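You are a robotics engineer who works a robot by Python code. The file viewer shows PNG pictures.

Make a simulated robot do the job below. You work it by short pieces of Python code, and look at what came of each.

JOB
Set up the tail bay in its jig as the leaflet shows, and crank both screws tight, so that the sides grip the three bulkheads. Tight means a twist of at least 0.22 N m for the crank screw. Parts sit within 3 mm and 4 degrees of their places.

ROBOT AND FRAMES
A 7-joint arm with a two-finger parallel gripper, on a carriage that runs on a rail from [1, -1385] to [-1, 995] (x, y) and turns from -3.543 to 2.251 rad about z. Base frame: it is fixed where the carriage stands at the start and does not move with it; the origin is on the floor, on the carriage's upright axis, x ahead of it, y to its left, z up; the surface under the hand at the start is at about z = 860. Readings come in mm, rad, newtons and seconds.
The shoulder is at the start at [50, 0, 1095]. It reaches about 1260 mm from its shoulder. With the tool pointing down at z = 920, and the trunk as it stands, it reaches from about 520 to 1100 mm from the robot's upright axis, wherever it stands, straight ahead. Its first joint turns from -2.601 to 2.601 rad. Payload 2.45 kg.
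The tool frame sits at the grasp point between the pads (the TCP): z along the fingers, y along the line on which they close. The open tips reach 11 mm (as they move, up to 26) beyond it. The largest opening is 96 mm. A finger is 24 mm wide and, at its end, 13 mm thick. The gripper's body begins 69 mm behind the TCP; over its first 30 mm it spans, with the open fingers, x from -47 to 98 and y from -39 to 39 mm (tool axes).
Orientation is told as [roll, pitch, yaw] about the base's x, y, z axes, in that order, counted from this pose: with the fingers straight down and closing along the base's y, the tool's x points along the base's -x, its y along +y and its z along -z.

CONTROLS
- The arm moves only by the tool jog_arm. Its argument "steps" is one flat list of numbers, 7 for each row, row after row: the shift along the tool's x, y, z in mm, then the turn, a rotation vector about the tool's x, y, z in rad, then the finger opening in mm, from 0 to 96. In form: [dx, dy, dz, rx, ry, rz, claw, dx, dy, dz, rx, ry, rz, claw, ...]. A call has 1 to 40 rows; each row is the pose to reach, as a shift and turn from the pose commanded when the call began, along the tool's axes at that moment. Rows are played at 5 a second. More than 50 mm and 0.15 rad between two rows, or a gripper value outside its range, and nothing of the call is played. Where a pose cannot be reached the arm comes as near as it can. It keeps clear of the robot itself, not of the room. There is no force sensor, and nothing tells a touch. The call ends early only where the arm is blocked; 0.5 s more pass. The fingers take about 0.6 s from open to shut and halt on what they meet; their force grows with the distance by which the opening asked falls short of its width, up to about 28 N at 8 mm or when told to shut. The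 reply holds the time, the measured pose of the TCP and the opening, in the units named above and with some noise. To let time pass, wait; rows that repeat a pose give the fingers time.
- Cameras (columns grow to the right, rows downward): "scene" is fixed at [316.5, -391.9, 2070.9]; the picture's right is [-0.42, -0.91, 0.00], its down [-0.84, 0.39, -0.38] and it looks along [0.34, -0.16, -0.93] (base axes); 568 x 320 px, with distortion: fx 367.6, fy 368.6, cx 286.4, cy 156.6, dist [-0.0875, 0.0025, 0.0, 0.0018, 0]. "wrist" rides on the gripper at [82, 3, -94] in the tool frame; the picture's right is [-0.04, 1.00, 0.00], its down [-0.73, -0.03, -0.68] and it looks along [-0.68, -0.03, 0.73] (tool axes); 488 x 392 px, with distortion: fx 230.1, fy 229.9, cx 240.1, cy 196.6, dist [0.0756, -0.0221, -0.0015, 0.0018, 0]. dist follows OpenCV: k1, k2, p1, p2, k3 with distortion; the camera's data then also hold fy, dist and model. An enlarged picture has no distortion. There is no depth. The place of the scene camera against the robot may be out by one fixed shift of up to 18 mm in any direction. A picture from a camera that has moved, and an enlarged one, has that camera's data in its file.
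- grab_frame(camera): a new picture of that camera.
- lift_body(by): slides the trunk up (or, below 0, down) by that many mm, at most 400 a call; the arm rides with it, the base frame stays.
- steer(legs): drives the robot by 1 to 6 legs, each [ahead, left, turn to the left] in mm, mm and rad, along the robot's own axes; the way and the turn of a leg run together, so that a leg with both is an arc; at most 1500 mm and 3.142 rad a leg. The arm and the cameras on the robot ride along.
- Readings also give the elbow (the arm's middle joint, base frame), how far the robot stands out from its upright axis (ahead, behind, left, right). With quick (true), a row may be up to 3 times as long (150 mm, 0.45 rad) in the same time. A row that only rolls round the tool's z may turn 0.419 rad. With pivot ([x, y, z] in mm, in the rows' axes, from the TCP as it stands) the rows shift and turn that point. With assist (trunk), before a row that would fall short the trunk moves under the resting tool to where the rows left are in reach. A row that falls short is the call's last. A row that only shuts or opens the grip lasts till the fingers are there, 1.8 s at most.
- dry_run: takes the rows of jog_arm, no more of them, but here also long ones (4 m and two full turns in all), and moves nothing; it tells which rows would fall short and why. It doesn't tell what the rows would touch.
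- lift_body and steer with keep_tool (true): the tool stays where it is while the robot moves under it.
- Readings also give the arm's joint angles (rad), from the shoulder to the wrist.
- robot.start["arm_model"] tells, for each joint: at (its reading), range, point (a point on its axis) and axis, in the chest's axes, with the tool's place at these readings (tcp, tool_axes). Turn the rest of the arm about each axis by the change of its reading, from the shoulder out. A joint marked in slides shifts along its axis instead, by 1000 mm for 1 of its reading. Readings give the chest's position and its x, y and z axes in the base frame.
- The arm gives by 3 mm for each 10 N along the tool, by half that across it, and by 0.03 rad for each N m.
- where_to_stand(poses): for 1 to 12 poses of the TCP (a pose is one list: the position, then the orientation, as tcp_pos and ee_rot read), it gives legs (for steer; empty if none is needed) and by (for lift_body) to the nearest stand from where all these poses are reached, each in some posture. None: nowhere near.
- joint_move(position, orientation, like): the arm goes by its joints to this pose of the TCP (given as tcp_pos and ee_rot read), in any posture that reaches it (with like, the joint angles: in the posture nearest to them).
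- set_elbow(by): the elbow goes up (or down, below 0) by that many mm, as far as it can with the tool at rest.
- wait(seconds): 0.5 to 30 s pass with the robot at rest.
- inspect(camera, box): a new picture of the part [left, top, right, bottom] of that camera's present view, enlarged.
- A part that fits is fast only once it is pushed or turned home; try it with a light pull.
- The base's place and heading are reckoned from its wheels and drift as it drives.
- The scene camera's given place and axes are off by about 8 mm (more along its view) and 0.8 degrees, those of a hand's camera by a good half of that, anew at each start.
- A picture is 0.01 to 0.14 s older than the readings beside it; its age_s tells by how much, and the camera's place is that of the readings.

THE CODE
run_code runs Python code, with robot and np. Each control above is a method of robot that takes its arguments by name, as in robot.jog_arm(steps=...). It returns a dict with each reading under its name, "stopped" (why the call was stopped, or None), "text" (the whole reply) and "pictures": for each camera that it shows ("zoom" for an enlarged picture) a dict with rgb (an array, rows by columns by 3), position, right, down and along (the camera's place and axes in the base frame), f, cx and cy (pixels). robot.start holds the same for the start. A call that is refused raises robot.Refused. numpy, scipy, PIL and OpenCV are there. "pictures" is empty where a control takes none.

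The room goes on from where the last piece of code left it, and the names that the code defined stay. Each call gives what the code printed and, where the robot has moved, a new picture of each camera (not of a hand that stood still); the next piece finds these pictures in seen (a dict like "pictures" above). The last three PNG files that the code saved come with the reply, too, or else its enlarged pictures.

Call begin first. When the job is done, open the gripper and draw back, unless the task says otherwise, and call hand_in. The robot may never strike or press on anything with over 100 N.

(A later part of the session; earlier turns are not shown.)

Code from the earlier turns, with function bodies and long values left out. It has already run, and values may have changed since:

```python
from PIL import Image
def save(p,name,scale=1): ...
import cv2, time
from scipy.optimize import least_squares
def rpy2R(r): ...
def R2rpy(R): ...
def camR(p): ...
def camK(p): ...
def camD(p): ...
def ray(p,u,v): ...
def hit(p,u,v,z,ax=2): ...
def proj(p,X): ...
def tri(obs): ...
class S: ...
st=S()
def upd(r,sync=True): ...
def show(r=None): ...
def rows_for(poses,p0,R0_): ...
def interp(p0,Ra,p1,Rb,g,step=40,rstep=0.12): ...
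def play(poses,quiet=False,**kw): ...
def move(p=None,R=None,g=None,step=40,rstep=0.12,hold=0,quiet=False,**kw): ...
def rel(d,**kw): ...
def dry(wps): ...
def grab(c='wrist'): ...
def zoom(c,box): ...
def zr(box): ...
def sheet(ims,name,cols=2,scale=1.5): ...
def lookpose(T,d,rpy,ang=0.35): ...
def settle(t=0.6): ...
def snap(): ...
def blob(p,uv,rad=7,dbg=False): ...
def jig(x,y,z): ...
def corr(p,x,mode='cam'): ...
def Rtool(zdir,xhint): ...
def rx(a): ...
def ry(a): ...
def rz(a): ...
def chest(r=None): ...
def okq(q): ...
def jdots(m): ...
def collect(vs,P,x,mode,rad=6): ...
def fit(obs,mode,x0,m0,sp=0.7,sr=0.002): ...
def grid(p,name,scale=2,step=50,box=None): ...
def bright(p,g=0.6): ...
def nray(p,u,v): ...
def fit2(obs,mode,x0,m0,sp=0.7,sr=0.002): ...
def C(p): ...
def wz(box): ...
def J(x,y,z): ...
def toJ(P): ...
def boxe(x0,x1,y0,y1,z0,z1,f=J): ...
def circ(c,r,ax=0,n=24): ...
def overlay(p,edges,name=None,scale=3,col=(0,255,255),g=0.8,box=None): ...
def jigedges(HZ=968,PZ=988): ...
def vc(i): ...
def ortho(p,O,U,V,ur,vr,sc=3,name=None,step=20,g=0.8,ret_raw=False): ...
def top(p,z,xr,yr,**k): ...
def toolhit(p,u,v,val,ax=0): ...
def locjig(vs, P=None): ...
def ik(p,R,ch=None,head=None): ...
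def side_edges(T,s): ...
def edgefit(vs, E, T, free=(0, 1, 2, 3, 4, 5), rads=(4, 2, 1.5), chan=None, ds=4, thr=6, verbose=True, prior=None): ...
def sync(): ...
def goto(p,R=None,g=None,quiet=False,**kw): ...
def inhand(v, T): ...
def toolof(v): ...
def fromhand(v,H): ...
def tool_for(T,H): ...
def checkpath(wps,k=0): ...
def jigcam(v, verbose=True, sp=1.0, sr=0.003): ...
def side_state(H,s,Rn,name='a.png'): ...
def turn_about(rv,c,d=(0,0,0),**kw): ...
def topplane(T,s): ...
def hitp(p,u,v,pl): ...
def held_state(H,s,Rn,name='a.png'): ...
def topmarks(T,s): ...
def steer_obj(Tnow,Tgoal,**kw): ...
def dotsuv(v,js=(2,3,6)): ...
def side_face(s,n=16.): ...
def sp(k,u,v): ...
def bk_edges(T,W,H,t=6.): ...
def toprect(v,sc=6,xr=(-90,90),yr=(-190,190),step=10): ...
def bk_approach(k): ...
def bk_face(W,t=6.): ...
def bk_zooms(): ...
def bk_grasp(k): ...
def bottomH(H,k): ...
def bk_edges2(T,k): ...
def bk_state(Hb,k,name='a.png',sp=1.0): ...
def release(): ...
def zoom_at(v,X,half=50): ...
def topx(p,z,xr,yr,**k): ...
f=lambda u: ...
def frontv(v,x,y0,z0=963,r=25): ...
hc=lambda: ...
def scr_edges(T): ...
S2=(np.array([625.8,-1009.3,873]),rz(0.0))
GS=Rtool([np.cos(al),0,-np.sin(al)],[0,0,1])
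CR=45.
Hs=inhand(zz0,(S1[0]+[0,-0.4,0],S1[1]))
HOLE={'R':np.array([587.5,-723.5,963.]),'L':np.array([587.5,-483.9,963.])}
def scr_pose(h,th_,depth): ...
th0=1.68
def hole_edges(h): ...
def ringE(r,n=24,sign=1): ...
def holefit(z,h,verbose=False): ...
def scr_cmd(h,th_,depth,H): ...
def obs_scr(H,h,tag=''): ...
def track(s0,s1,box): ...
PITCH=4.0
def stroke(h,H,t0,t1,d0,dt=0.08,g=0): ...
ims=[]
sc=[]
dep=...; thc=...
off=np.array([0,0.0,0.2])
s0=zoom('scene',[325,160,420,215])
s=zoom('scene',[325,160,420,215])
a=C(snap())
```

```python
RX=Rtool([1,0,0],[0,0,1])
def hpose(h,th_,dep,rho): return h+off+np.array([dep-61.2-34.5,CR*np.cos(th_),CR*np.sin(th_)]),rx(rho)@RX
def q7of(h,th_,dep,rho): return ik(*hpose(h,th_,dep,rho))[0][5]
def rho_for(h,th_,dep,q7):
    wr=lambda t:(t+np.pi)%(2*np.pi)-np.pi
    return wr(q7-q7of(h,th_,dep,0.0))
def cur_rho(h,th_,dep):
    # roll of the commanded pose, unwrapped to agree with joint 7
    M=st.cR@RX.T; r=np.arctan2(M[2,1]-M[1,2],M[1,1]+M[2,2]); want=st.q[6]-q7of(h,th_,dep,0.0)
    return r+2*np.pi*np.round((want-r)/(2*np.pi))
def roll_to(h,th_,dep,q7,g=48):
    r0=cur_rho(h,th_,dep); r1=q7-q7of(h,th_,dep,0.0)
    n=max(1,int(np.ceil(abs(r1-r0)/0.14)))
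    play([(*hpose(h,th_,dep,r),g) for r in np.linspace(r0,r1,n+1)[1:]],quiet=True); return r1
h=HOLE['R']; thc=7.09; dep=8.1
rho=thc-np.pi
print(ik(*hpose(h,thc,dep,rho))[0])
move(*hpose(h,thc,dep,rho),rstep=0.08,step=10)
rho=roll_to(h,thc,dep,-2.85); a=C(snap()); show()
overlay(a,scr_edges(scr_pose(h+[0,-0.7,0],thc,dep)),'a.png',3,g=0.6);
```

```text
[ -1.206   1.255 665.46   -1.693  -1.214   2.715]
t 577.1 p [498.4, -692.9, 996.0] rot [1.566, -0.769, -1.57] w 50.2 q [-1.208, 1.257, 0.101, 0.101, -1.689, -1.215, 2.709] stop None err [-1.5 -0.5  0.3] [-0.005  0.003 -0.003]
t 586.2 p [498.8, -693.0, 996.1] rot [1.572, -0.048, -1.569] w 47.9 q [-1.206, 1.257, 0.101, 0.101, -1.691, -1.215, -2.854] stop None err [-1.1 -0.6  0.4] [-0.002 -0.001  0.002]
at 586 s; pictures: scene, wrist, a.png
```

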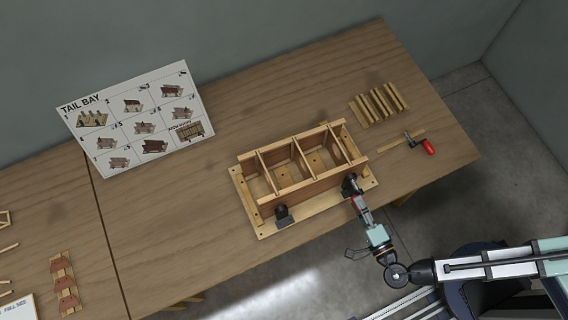

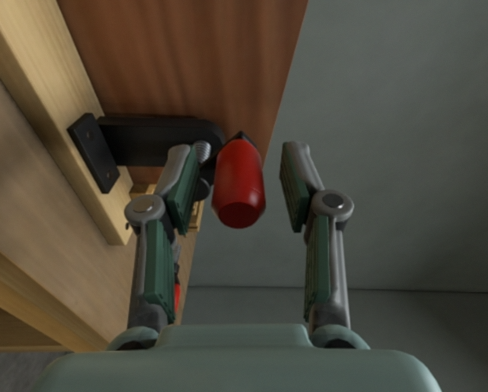

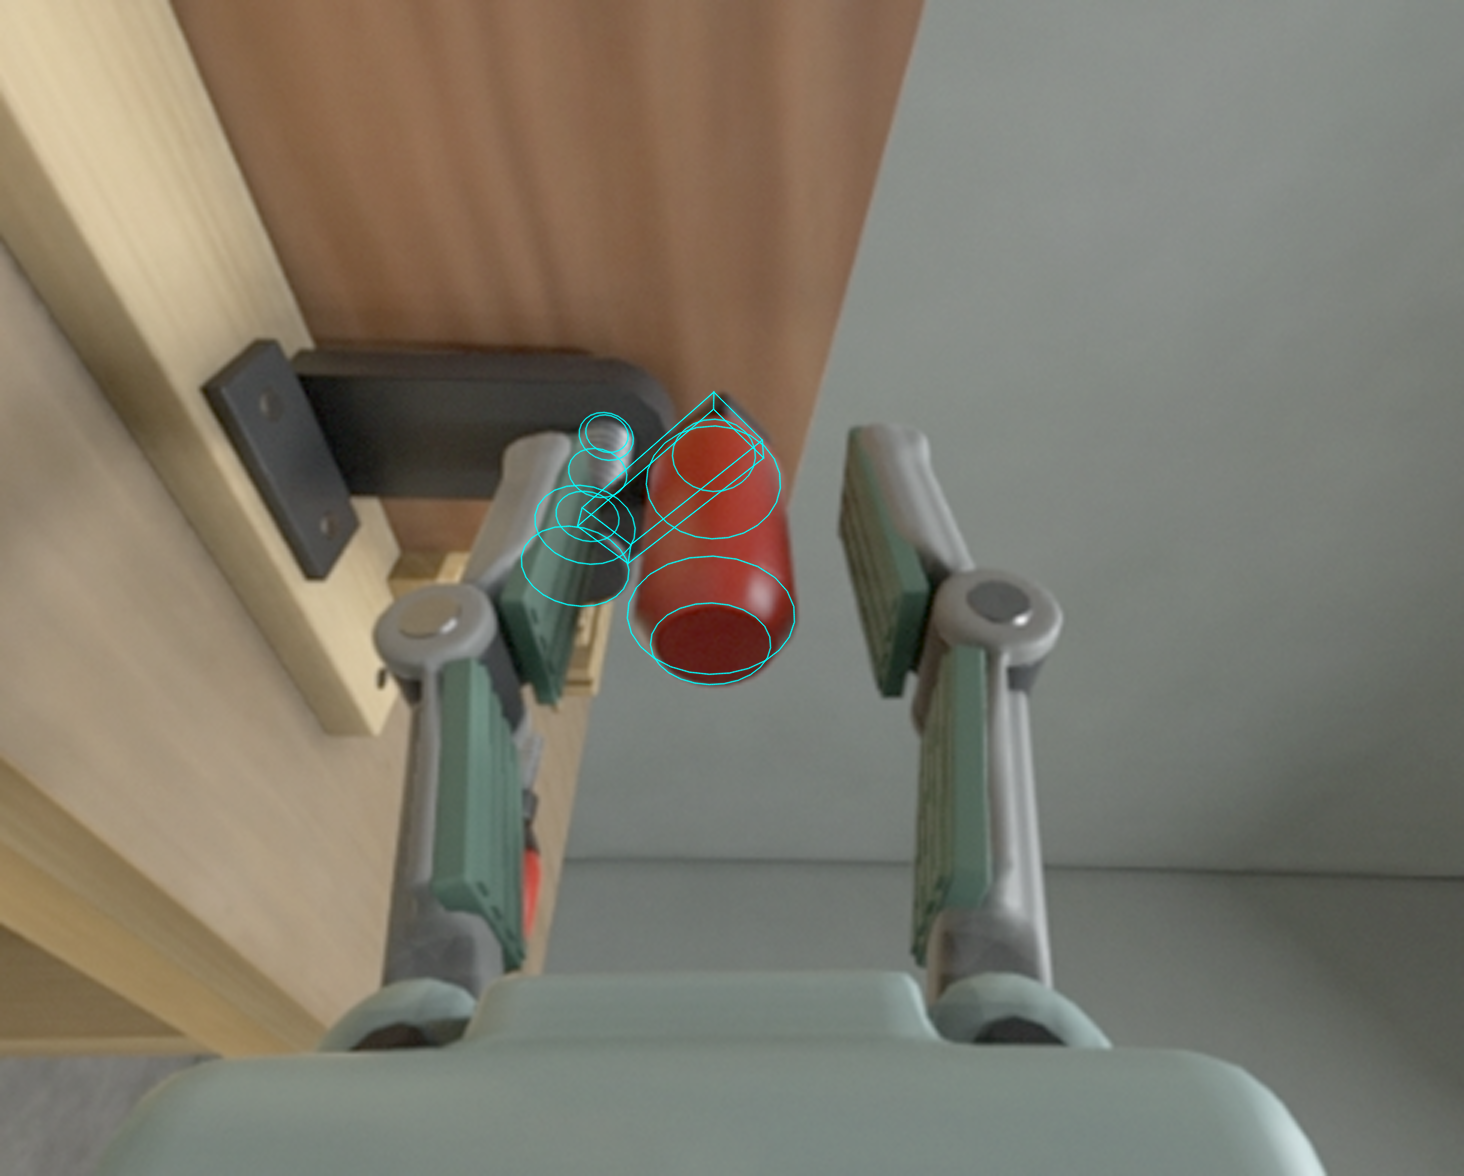

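```python
def redmask(im):
    a=im.astype(float); return (a[...,0]>2.2*a[...,1]+6)&(a[...,0]>2.2*a[...,2]+6)&(a[...,1]<0.33*a[...,0]+3)
def handle_pts(c):
    t=np.linspace(0,2*np.pi,32,endpoint=False)
    return np.vstack([np.c_[np.full(32,x),r*np.cos(t),r*np.sin(t)] for x,r in((-0.5,8.5),(-11,13),(-47.5,13),(-53,9))])+c
def hull_c(P):
    hl=cv2.convexHull(P.astype(np.float32)); m=cv2.moments(hl); return np.array([m['m10']/m['m00'],m['m01']/m['m00']]),m['m00']
def find_handle(h,th_,dep,name=None):
    settle(0.6); z=wz([175,115,305,245]); c0=h+np.array([dep-61.2,CR*np.cos(th_),CR*np.sin(th_)])
    m=redmask(z['rgb']).astype(np.uint8); m=cv2.morphologyEx(m,cv2.MORPH_OPEN,np.ones((3,3)))
    n,lab,stt,cen=cv2.connectedComponentsWithStats(m); k=1+np.argmax(stt[1:,4]); P=np.argwhere(lab==k)[:,::-1]
    cm,A=hull_c(P)
    s=least_squares(lambda d:hull_c(proj(z,handle_pts(c0+[0,*d])))[0]-cm,[0.,0.],diff_step=None,x_scale=1,jac=lambda d:np.array([(hull_c(proj(z,handle_pts(c0+[0,*(d+e)])))[0]-hull_c(proj(z,handle_pts(c0+[0,*(d-e)])))[0]) for e in 0.5*np.eye(2)]).T)
    c=c0+[0,*s.x]; A2=hull_c(proj(z,handle_pts(c)))[1]
    rel_=(c-toolof(z)[0])[1:]   # handle axis minus TCP, base y,z
    t=np.array([-np.sin(th_),np.cos(th_)]); rd=np.array([np.cos(th_),np.sin(th_)])
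    print('handle-TCP tangential %.2f radial %.2f area ratio %.3f'%(rel_@t,rel_@rd,A/A2))
    if name:
        im=bright(z,0.6).copy(); cv2.polylines(im,[cv2.convexHull(proj(z,handle_pts(c)).astype(np.float32)).round().astype(np.int32)],True,(0,255,255),1); Image.fromarray(im).save(name)
    return rel_@t,rel_@rd
def crank(h,th_,dep,rho,dth,dt=0.1,g=0):
    n=max(1,int(np.ceil(abs(dth)/dt)))
    r=play([(*hpose(h,th_+t,dep+t*PITCH/(2*np.pi),rho+t),g) for t in np.linspace(0,dth,n+1)[1:]],quiet=True)
    return th_+dth,dep+dth*PITCH/(2*np.pi),rho+dth,r
def grip(g=0): move(g=30,quiet=True); move(g=g,hold=2,quiet=True)
def ungrip(): move(g=30,hold=2,quiet=True); move(g=48,hold=1,quiet=True)
find_handle(h,thc,dep)
grip(); s0=zoom('scene',[325,160,420,215])
for i in range(2):
    thc,dep,rho,r=crank(h,thc,dep,rho,2.8); settle(); show()
    if r['stopped']: break
ungrip(); find_handle(h,thc,dep,'b.png'); print(thc,dep)
sheet([s0,zoom('scene',[325,160,420,215])],'a.png',2,1.5)
```

```text
handle-TCP tangential 0.60 radial -0.47 area ratio 0.934
t 595.3 p [500.8, -766.0, 944.0] rot [-1.572, 0.388, 1.571] w 26.0 q [-1.157, 1.141, 0.08, 0.08, -1.758, -1.187, 0.077] stop None err [-0.9 -2.3  1. ] [-0.    -0.001  0.001]
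t 602.0 p [501.4, -680.0, 968.4] rot [1.558, -0.72, -1.56] w 26.0 q [-1.21, 1.227, 0.113, 0.113, -1.693, -1.215, 2.787] stop None err [-2.1 -1.2 -0.3] [0.009 0.01  0.002]
handle-TCP tangential -14.96 radial -1.52 area ratio 0.954
12.690000000000001 11.665070725258454
at 605 s; pictures: scene, wrist, b.png, a.png
```

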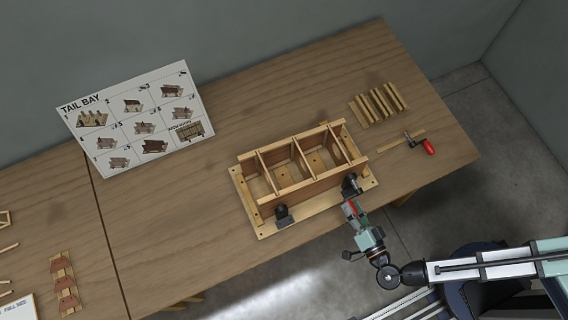

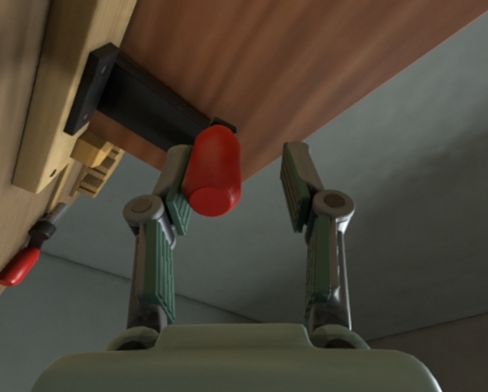

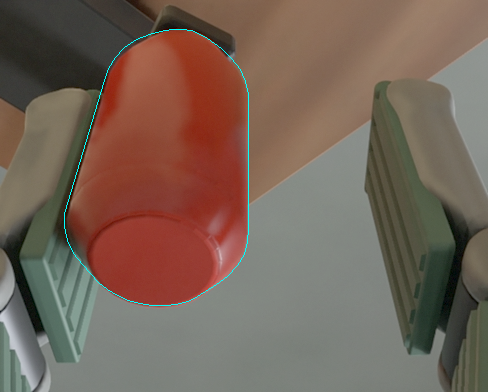

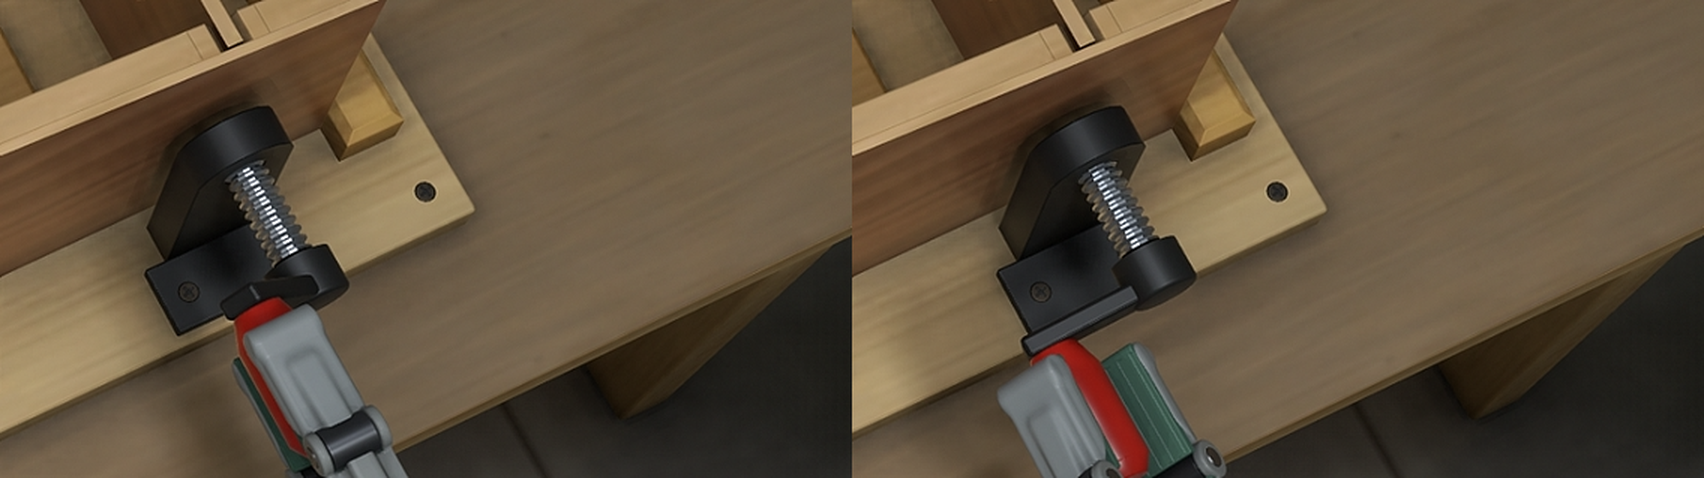

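```python
thc,dep,rho,r=crank(h,thc,dep,rho,-1.1,dt=0.06,g=48)
t,rd=find_handle(h,thc,dep,'b.png'); print(thc-4*np.pi)
save(zoom('scene',[325,160,420,215]),'a.png',1.5)
```

```text
handle-TCP tangential 12.71 radial -0.26 area ratio 0.793
-0.9763706143591708
at 610 s; pictures: scene, wrist, b.png, a.png
```

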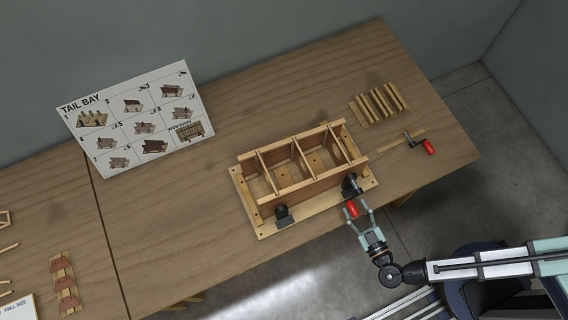

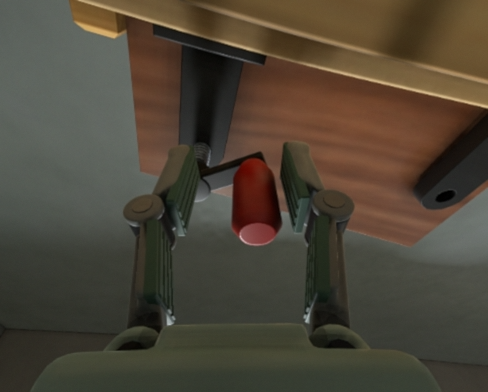

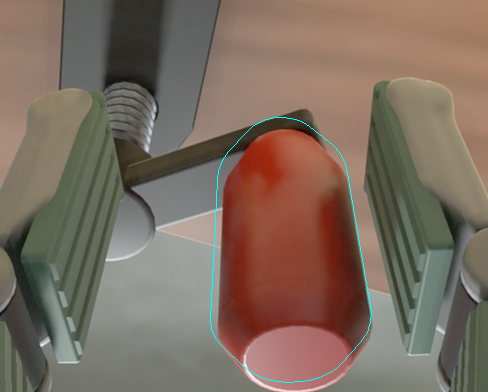

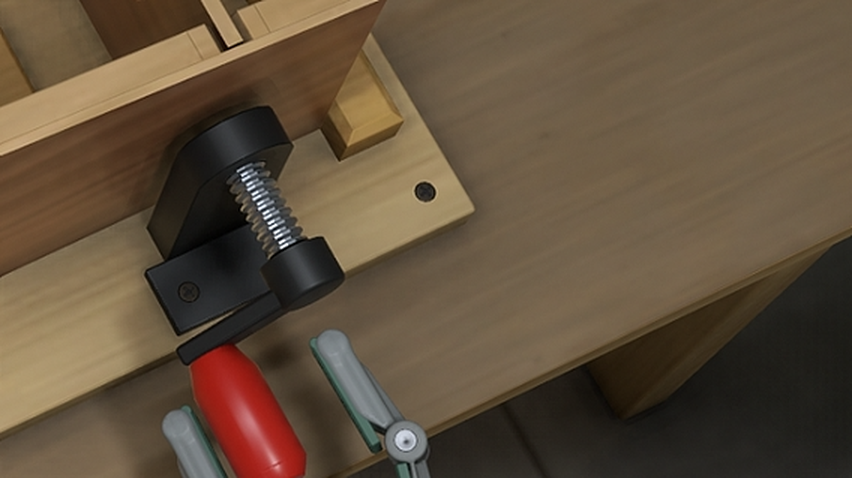

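```python
def redmask(im):
    a=cv2.GaussianBlur(im,(0,0),1.0).astype(float); R,G,B=a[...,0],a[...,1],a[...,2]
    return ((R>1.4*G+4)&((R-G)>0.86*(R-B)))|((R>2.6*G+4)&((R-G)>0.78*(R-B)))
thc,dep,rho,r=crank(h,thc,dep,rho,0.31,dt=0.06,g=48)
t,rd=find_handle(h,thc,dep)
rho=roll_to(h,thc,dep,-2.85)
t,rd=find_handle(h,thc,dep,'b.png'); print(thc-4*np.pi,dep)
```

```text
handle-TCP tangential 1.70 radial 1.51 area ratio 0.944
handle-TCP tangential 3.37 radial 0.90 area ratio 0.956
-0.6663706143591703 11.162141105088065
at 620 s; pictures: scene, wrist, b.png
```

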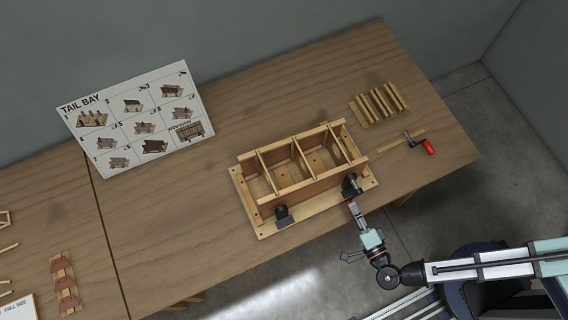

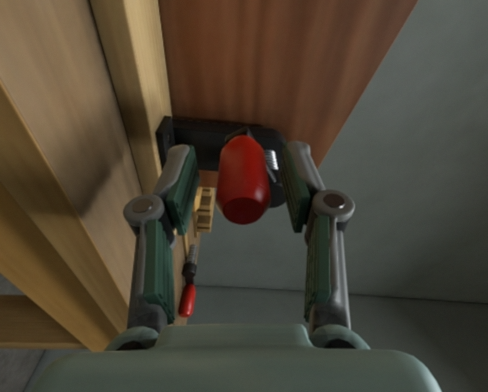

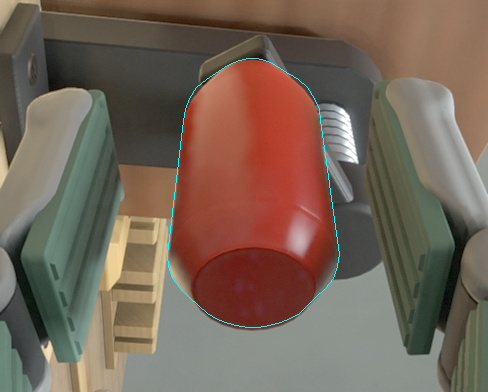

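```python
thc,dep,rho,r=crank(h,thc,dep,rho,0.058,g=48)
def full_stroke(h,dth,sbox,end_q7=-2.85):
    global thc,dep,rho
    rho=roll_to(h,thc,dep,end_q7)
    t,rd=find_handle(h,thc,dep)
    assert abs(t)<4 and abs(rd)<4,'handle not centred'
    grip()
    thc,dep,rho,r=crank(h,thc,dep,rho,dth); settle(); show()
    assert not r['stopped']
    ungrip(); find_handle(h,thc,dep); print('theta',round(thc%(2*np.pi),2),'dep',round(dep,2))
    return zoom('scene',sbox)
SB={'R':[325,150,420,205],'L':[250,185,345,240]}
ims=[full_stroke(h,d,SB['R']) for d in(5.65,5.65,4.0)]
sheet(ims,'a.png',2,1.5)
```

```text
handle-TCP tangential 0.73 radial 1.00 area ratio 0.964
t 636.5 p [505.5, -710.4, 920.7] rot [1.57, -0.762, -1.568] w 25.7 q [-1.187, 1.145, 0.11, 0.11, -1.742, -1.21, 2.838] stop None err [-1.1 -1.4  0.1] [-0.001  0.001  0.002]
handle-TCP tangential 0.43 radial -1.03 area ratio 0.962
theta 5.04 dep 14.8
handle-TCP tangential 0.50 radial 0.64 area ratio 0.961
t 664.2 p [509.1, -738.1, 919.0] rot [1.57, -0.798, -1.569] w 25.4 q [-1.164, 1.127, 0.099, 0.099, -1.759, -1.194, 2.822] stop None err [-1.1 -1.1 -1.3] [0.002 0.001 0.001]
handle-TCP tangential -0.34 radial -1.05 area ratio 0.941
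theta 4.41 dep 18.39
handle-TCP tangential 1.29 radial 0.04 area ratio 0.954
t 687.7 p [511.0, -748.5, 1002.1] rot [-1.565, -0.664, 1.57] w 25.3 q [-1.154, 1.244, 0.08, 0.08, -1.714, -1.162, 1.019] stop None err [-1.7 -1.3  0.6] [-0.007  0.005  0.003]
handle-TCP tangential 1.73 radial -1.10 area ratio 0.939
theta 2.13 dep 20.94
at 691 s; pictures: scene, wrist, a.png
```

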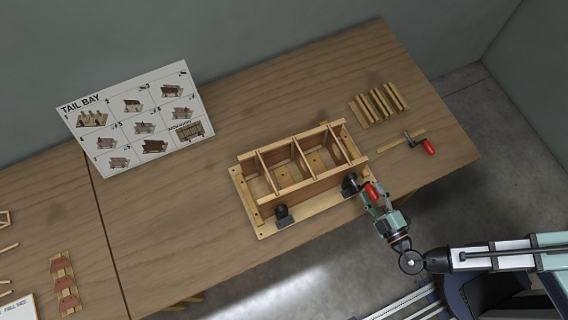

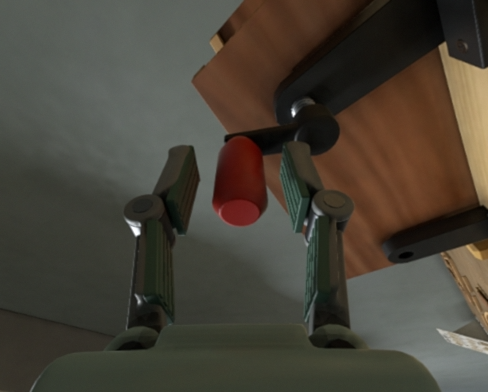

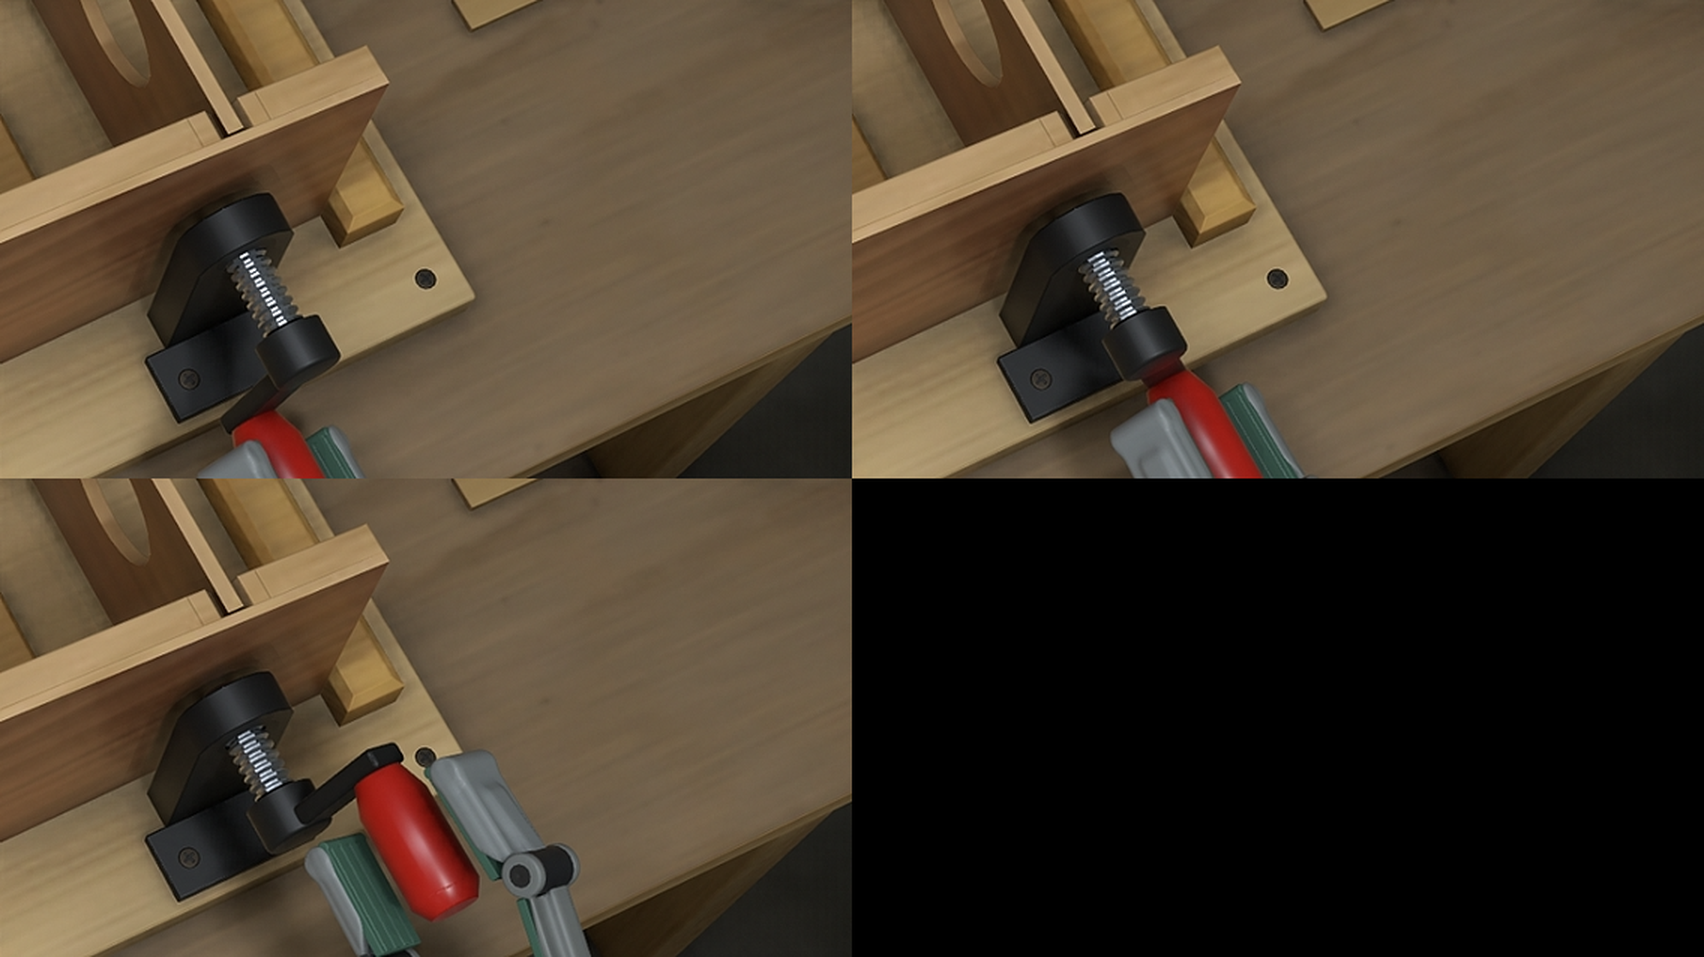

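```python
stateR=(thc+0.02,dep)
rel([-65,0,0],step=15,quiet=True)
r0=cur_rho(h,thc,dep); p=st.cp.copy(); print(r0)
play([(p,rx(r)@RX,48) for r in np.linspace(r0,0,20)[1:]])
r=robot.steer(legs=[[0,-50,0]],keep_tool=True); upd(r); print(r['chest position'])
PS=np.array([-18,-CR,-11.3])-GS@[-12,0,25.5]
pg=S2[0]+S2[1]@PS; Rg=S2[1]@GS
wps=[([470,-860,1000],GS),([590,-960,960],GS),(pg+[0,5,45],Rg),(pg+[0,0,25],Rg),(pg,Rg)]
checkpath(wps)
```

```text
2.242128346228233
t 696.6 p [447.9, -748.3, 1002.5] rot [-0.331, 1.566, 2.809] w 48.0 q [-1.257, 1.232, 0.068, 0.068, -1.677, -1.267, -1.216] stop None err [ 0.2 -1.1  1. ] [ 0.002  0.005 -0.002]
[0.7, -1329.6, 1201.6]
ok [ -1.131   1.382 532.031  -1.116  -1.085  -1.611] maxstep 0.12
ok [ -0.828   1.302 527.019  -1.145  -0.784  -1.678] maxstep 0.06
ok [ -0.689   1.207 479.369  -1.234  -0.627  -1.618] maxstep 0.06
ok [ -0.68    1.166 483.98   -1.289  -0.607  -1.555] maxstep 0
ok [ -0.68    1.119 494.362  -1.355  -0.595  -1.475] maxstep 0
at 699 s; pictures: scene, wrist
```

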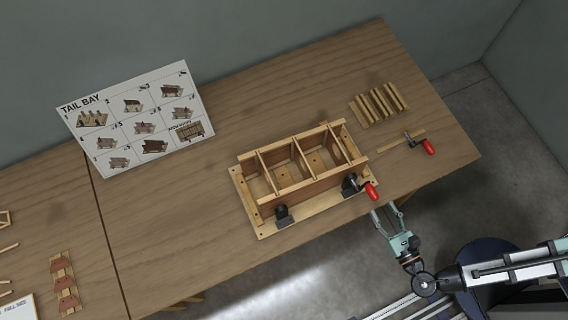

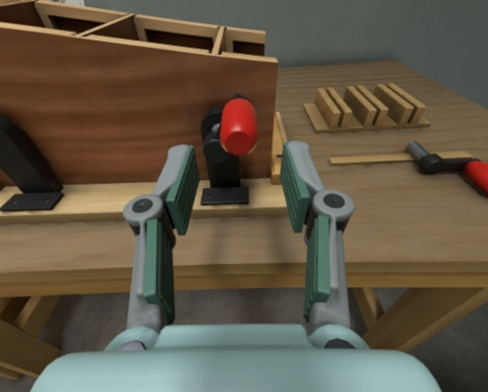

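```python
move([448,-850,1000],quiet=True)
for w_ in wps[:4]: move(*w_,g=42,step=30,quiet=True)
a=C(snap()); show(); z=zoom_at(a,S2[0]+[10,-25,0],75)
overlay(z,scr_edges(S2),'a.png',2.5,g=0.6);
```

```text
t 706.3 p [589.1, -1053.4, 909.5] rot [-0.003, 1.08, 3.139] w 42.2 q [-0.684, 1.166, 0.012, 0.012, -1.286, -0.609, -1.553] stop None err [-1.8  0.9  0.2] [0.001 0.002 0.   ]
at 706 s; pictures: scene, wrist, a.png
```

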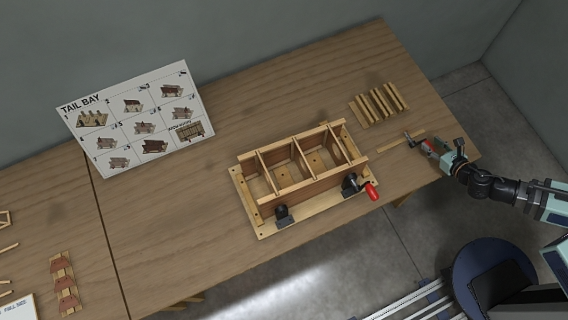

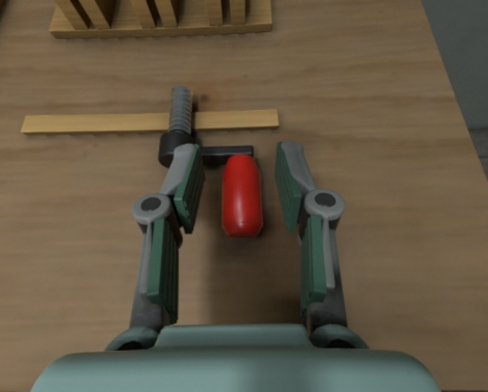

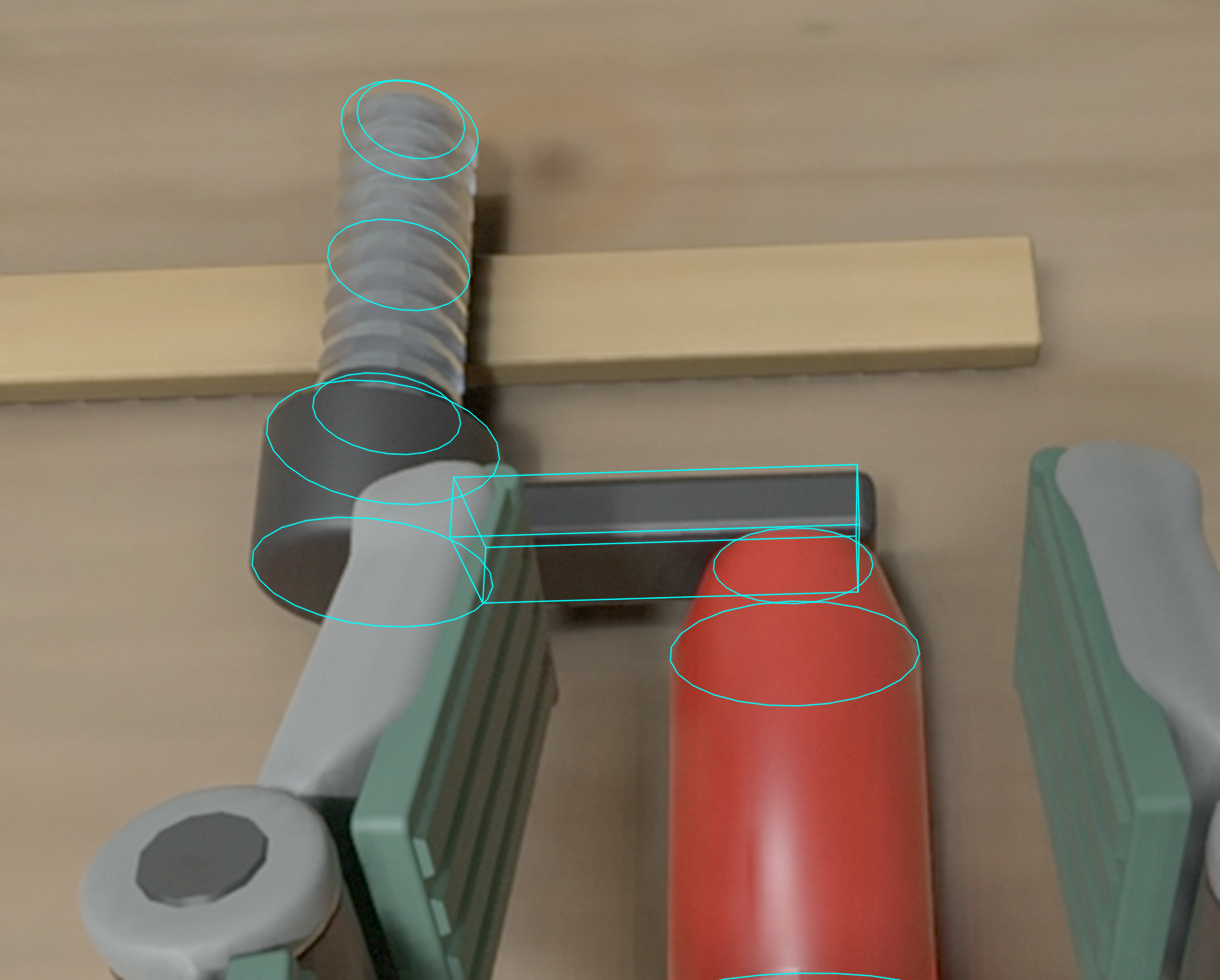

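```python
move(pg+[0.5,-1.0,10],step=6,quiet=True); move(pg+[0.5,-1.0,0],step=2,quiet=True); settle(); show()
move(g=30,hold=1,quiet=True); move(g=0,hold=3,quiet=True); a0=C(snap()); show(); print(toolof(a0)[0]-st.cp)
zz1=wz([140,50,290,215])
S2b=(S2[0]+[-0.5,0,0],S2[1])
overlay(zz1,scr_edges(S2b),'a.png',2.5,g=0.6); print(inhand(zz1,S2b)[0])
```

```text
t 709.4 p [589.4, -1055.6, 883.5] rot [-0.005, 1.081, 3.137] w 42.2 q [-0.681, 1.117, 0.017, 0.017, -1.356, -0.595, -1.47] stop None err [-2.  -0.3 -0.8] [ 0.002  0.001 -0.   ]
t 712.1 p [589.4, -1055.6, 883.5] rot [-0.005, 1.081, 3.137] w 25.9 q [-0.681, 1.117, 0.017, 0.017, -1.356, -0.595, -1.47] stop None err [-2.  -0.3 -0.8] [ 0.002  0.001 -0.   ]
[-2.164  0.293 -0.997]
[  7.828 -45.7    36.662]
at 712 s; pictures: scene, wrist, a.png
```

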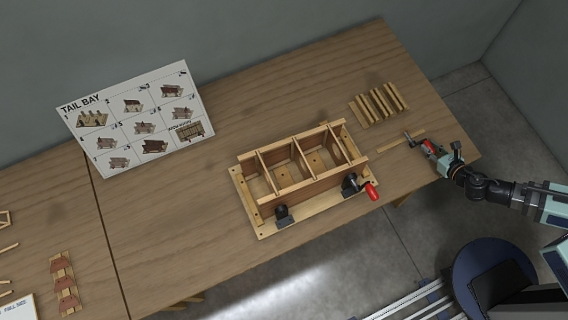

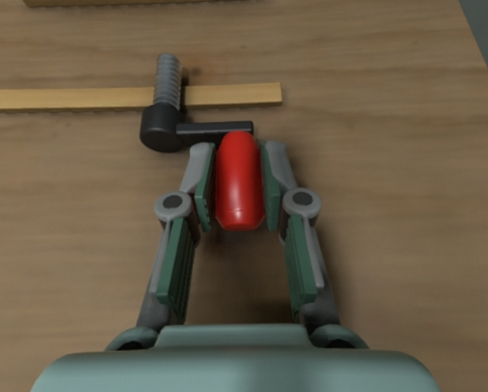

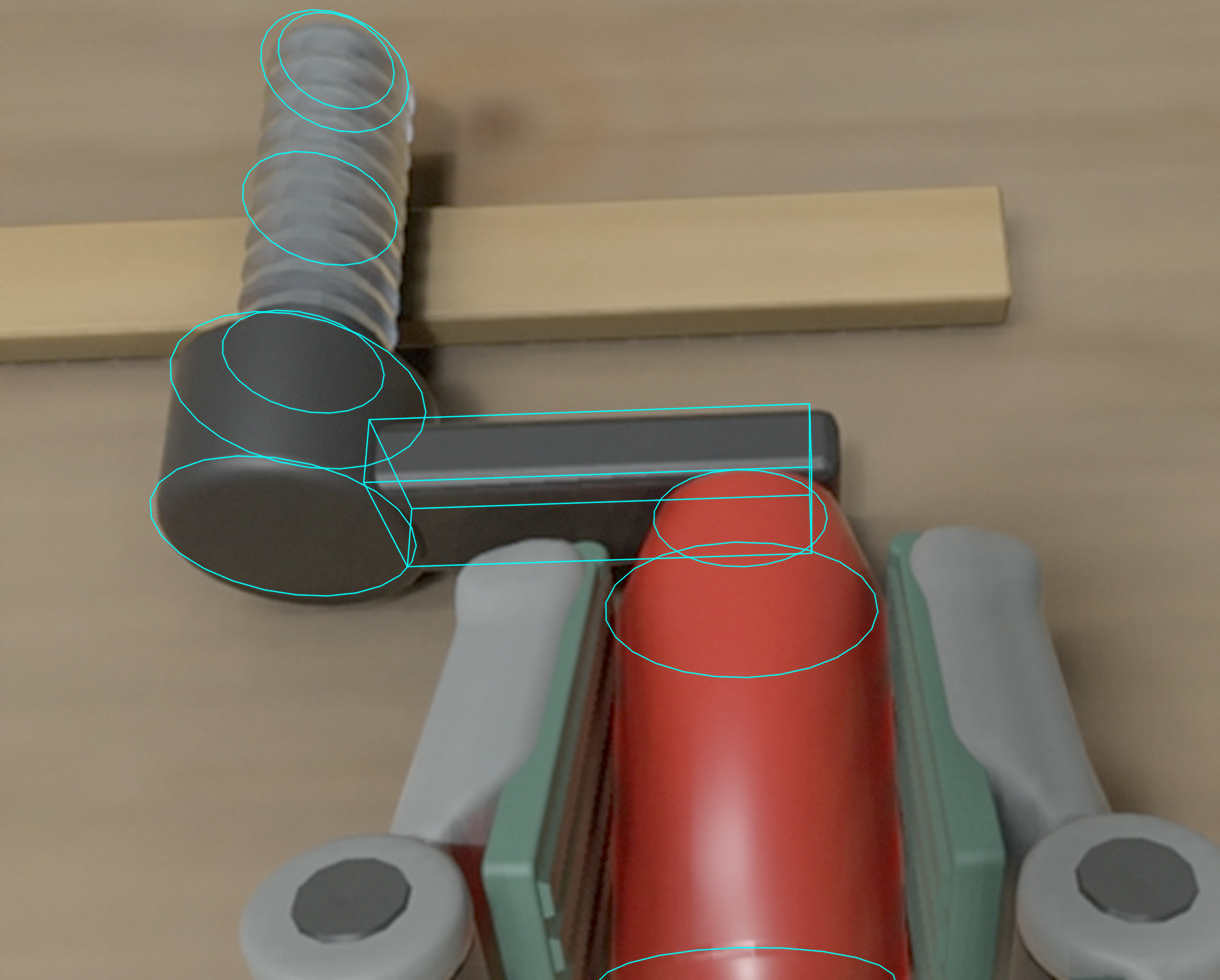

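```python
Hs2=inhand(zz1,(S2[0]+[-0.9,-0.75,0],S2[1])); print(Hs2[0])
h=HOLE['L']; off=np.array([1.2,0,0.2])
p1,R1=tool_for(scr_pose(np.array([587.5,-830,1065]),np.pi,-45),Hs2)
p2,R2=tool_for(scr_pose(np.array([587.5,-560,1065]),np.pi,-45),Hs2)
p3,R3=tool_for(scr_pose(h,th0,-45),Hs2)
pf,Rf=scr_cmd(h,th0,-12,Hs2)
wps=[(st.cp+[0,0,12],st.cR),(st.cp+[0,25,45],st.cR),(np.array([560,-920,1000.]),R1),(p1,R1),(p2,R2),(p3,R3),(pf,Rf)]; checkpath(wps)
print(np.array([ik(*scr_cmd(h,t,8,Hs2))[0] for t in np.linspace(th0,7.15,12)]))
move(*wps[0],step=4,quiet=True)
for w_ in wps[1:]: move(*w_,step=20,rstep=0.1,quiet=True)
a=C(snap()); show(); z=wz([140,20,290,215])
overlay(z,scr_edges(fromhand(z,Hs2))+hole_edges(h),'a.png',2.5,g=0.5);
z2=zoom_at(a,h,33); hh=holefit(z2,h,True)
T=fromhand(z2,Hs2); print('tip',T[0]+T[1]@[61.2,0,0],'axis',T[1][:,0])
overlay(z2,scr_edges(T)+circ(hh,8.0),'b.png',1.6,g=0.45);
```

```text
[  7.641 -44.95   36.309]
ok [ -0.678   1.141 489.097  -1.323  -0.598  -1.514] maxstep 0
ok [ -0.721   1.216 491.16   -1.225  -0.658  -1.615] maxstep 0.05
ok [ -0.922   1.381 528.587  -1.092  -0.902  -1.719] maxstep 0.06
ok [ -1.161   1.522 499.355  -1.058  -1.177  -1.731] maxstep 0.07
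ok [ -1.308   1.539 753.689  -1.071  -1.314  -1.671] maxstep 0.02
ok [ -1.372   1.387 991.486  -1.466  -1.833  -2.838] maxstep 0.1
ok [ -1.337   1.388 999.044  -1.473  -1.8    -2.843] maxstep 0
[[  -1.318    1.389 1003.999   -1.477   -1.781   -2.846]
 [  -1.307    1.427  958.665   -1.28    -1.663   -2.414]
 [  -1.29     1.44   902.454   -1.145   -1.464   -1.992]
 [  -1.269    1.42   848.24    -1.102   -1.21    -1.553]
 [  -1.251    1.367  810.735   -1.199   -0.948   -1.032]
 [  -1.241    1.295  801.769   -1.498   -0.773   -0.345]
 [  -1.243    1.227  824.404   -1.896   -0.793    0.428]
 [  -1.257    1.185  871.091   -2.14    -0.98     1.051]
 [  -1.276    1.177  927.973   -2.204   -1.223    1.521]
 [  -1.296    1.2    980.742   -2.154   -1.455    1.923]
 [  -1.311    1.244 1018.119   -2.027   -1.644    2.315]
 [  -1.32     1.3   1033.039   -1.841   -1.768    2.726]]
t 726.3 p [480.4, -478.4, 1009.1] rot [1.517, 0.103, -2.07] w 25.9 q [-1.337, 1.389, 0.271, 0.271, -1.473, -1.803, -2.838] stop None err [0.5 0.2 0.1] [ 0.005 -0.001 -0.006]
fit n 41 med 0.89 p [ 587.5  -484.16  963.98] rv [0. 0. 0.] d [-0.26  0.98]
tip [ 578.1   -483.555  963.757] axis [ 1.    -0.004  0.001]
at 726 s; pictures: scene, wrist, a.png, b.png
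```

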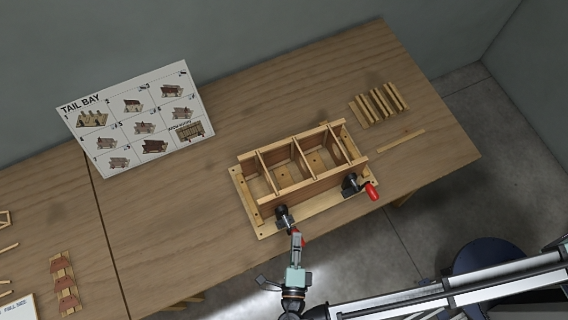

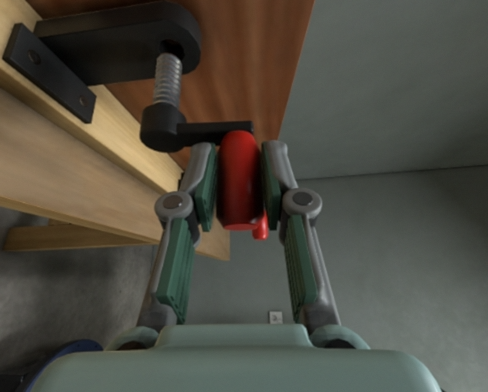

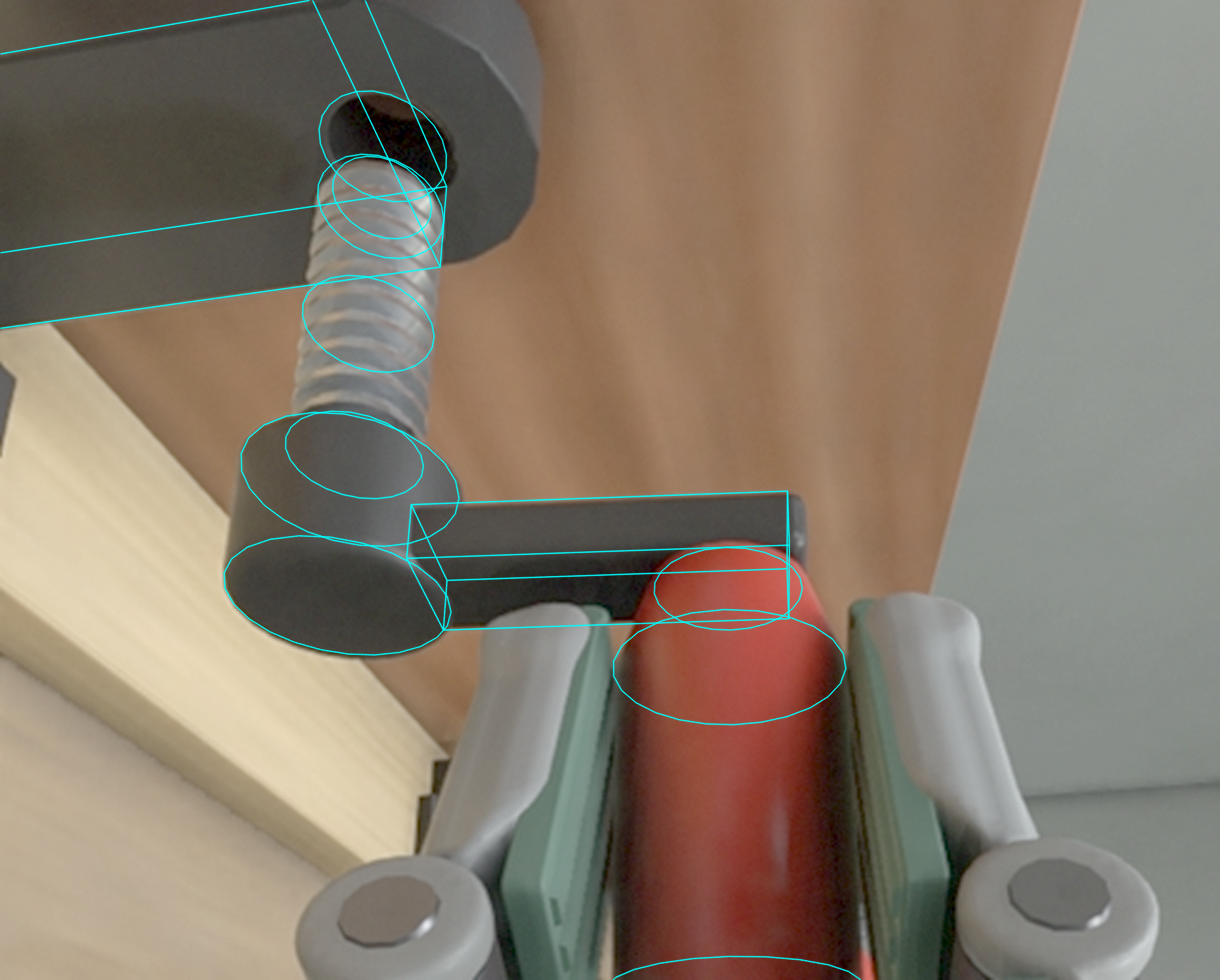

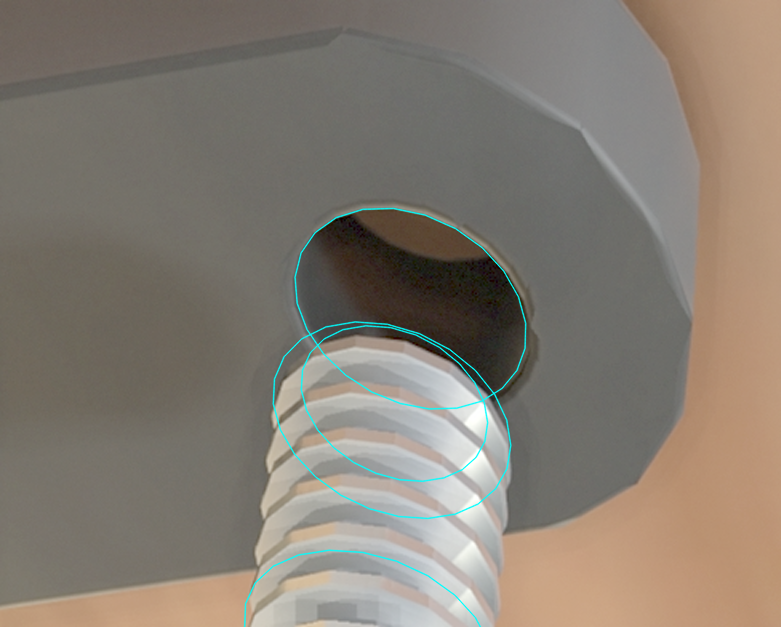

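```python
off=np.array([0.0,-0.9,0.4])
ims=[];sc=[]
for d in(-3,1,3,4.5,6):
    move(*scr_cmd(h,th0,d,Hs2),step=1.5,quiet=True); ims.append(obs_scr(Hs2,h,d)); sc.append(zoom('scene',SB['L']))
sheet(ims,'a.png',3,1.1); sheet([s['rgb'][40:300,80:400] for s in sc],'b.png',3,1.8)
```

```text
-3 tip-hole [-2.5 -1.7 -0.1] axis [-0.005  0.001] cmd err [ 0.5 -0.6 -0.5] w 25.9 q7 -2.838
1 tip-hole [ 1.8 -1.1  0.3] axis [-0.005  0.001] cmd err [ 0.8  0.1 -0.2] w 25.9 q7 -2.84
3 tip-hole [ 3.5 -1.1  0.4] axis [-0.003  0.003] cmd err [ 0.4 -0.2 -0.3] w 25.9 q7 -2.838
4.5 tip-hole [ 4.9 -1.3 -0.7] axis [0.    0.002] cmd err [ 0.3 -0.5 -1.2] w 25.9 q7 -2.843
6 tip-hole [ 4.9 -1.3 -0.6] axis [0.    0.002] cmd err [-1.2 -0.4 -1.2] w 25.9 q7 -2.845
at 734 s; pictures: scene, wrist, a.png, b.png
```

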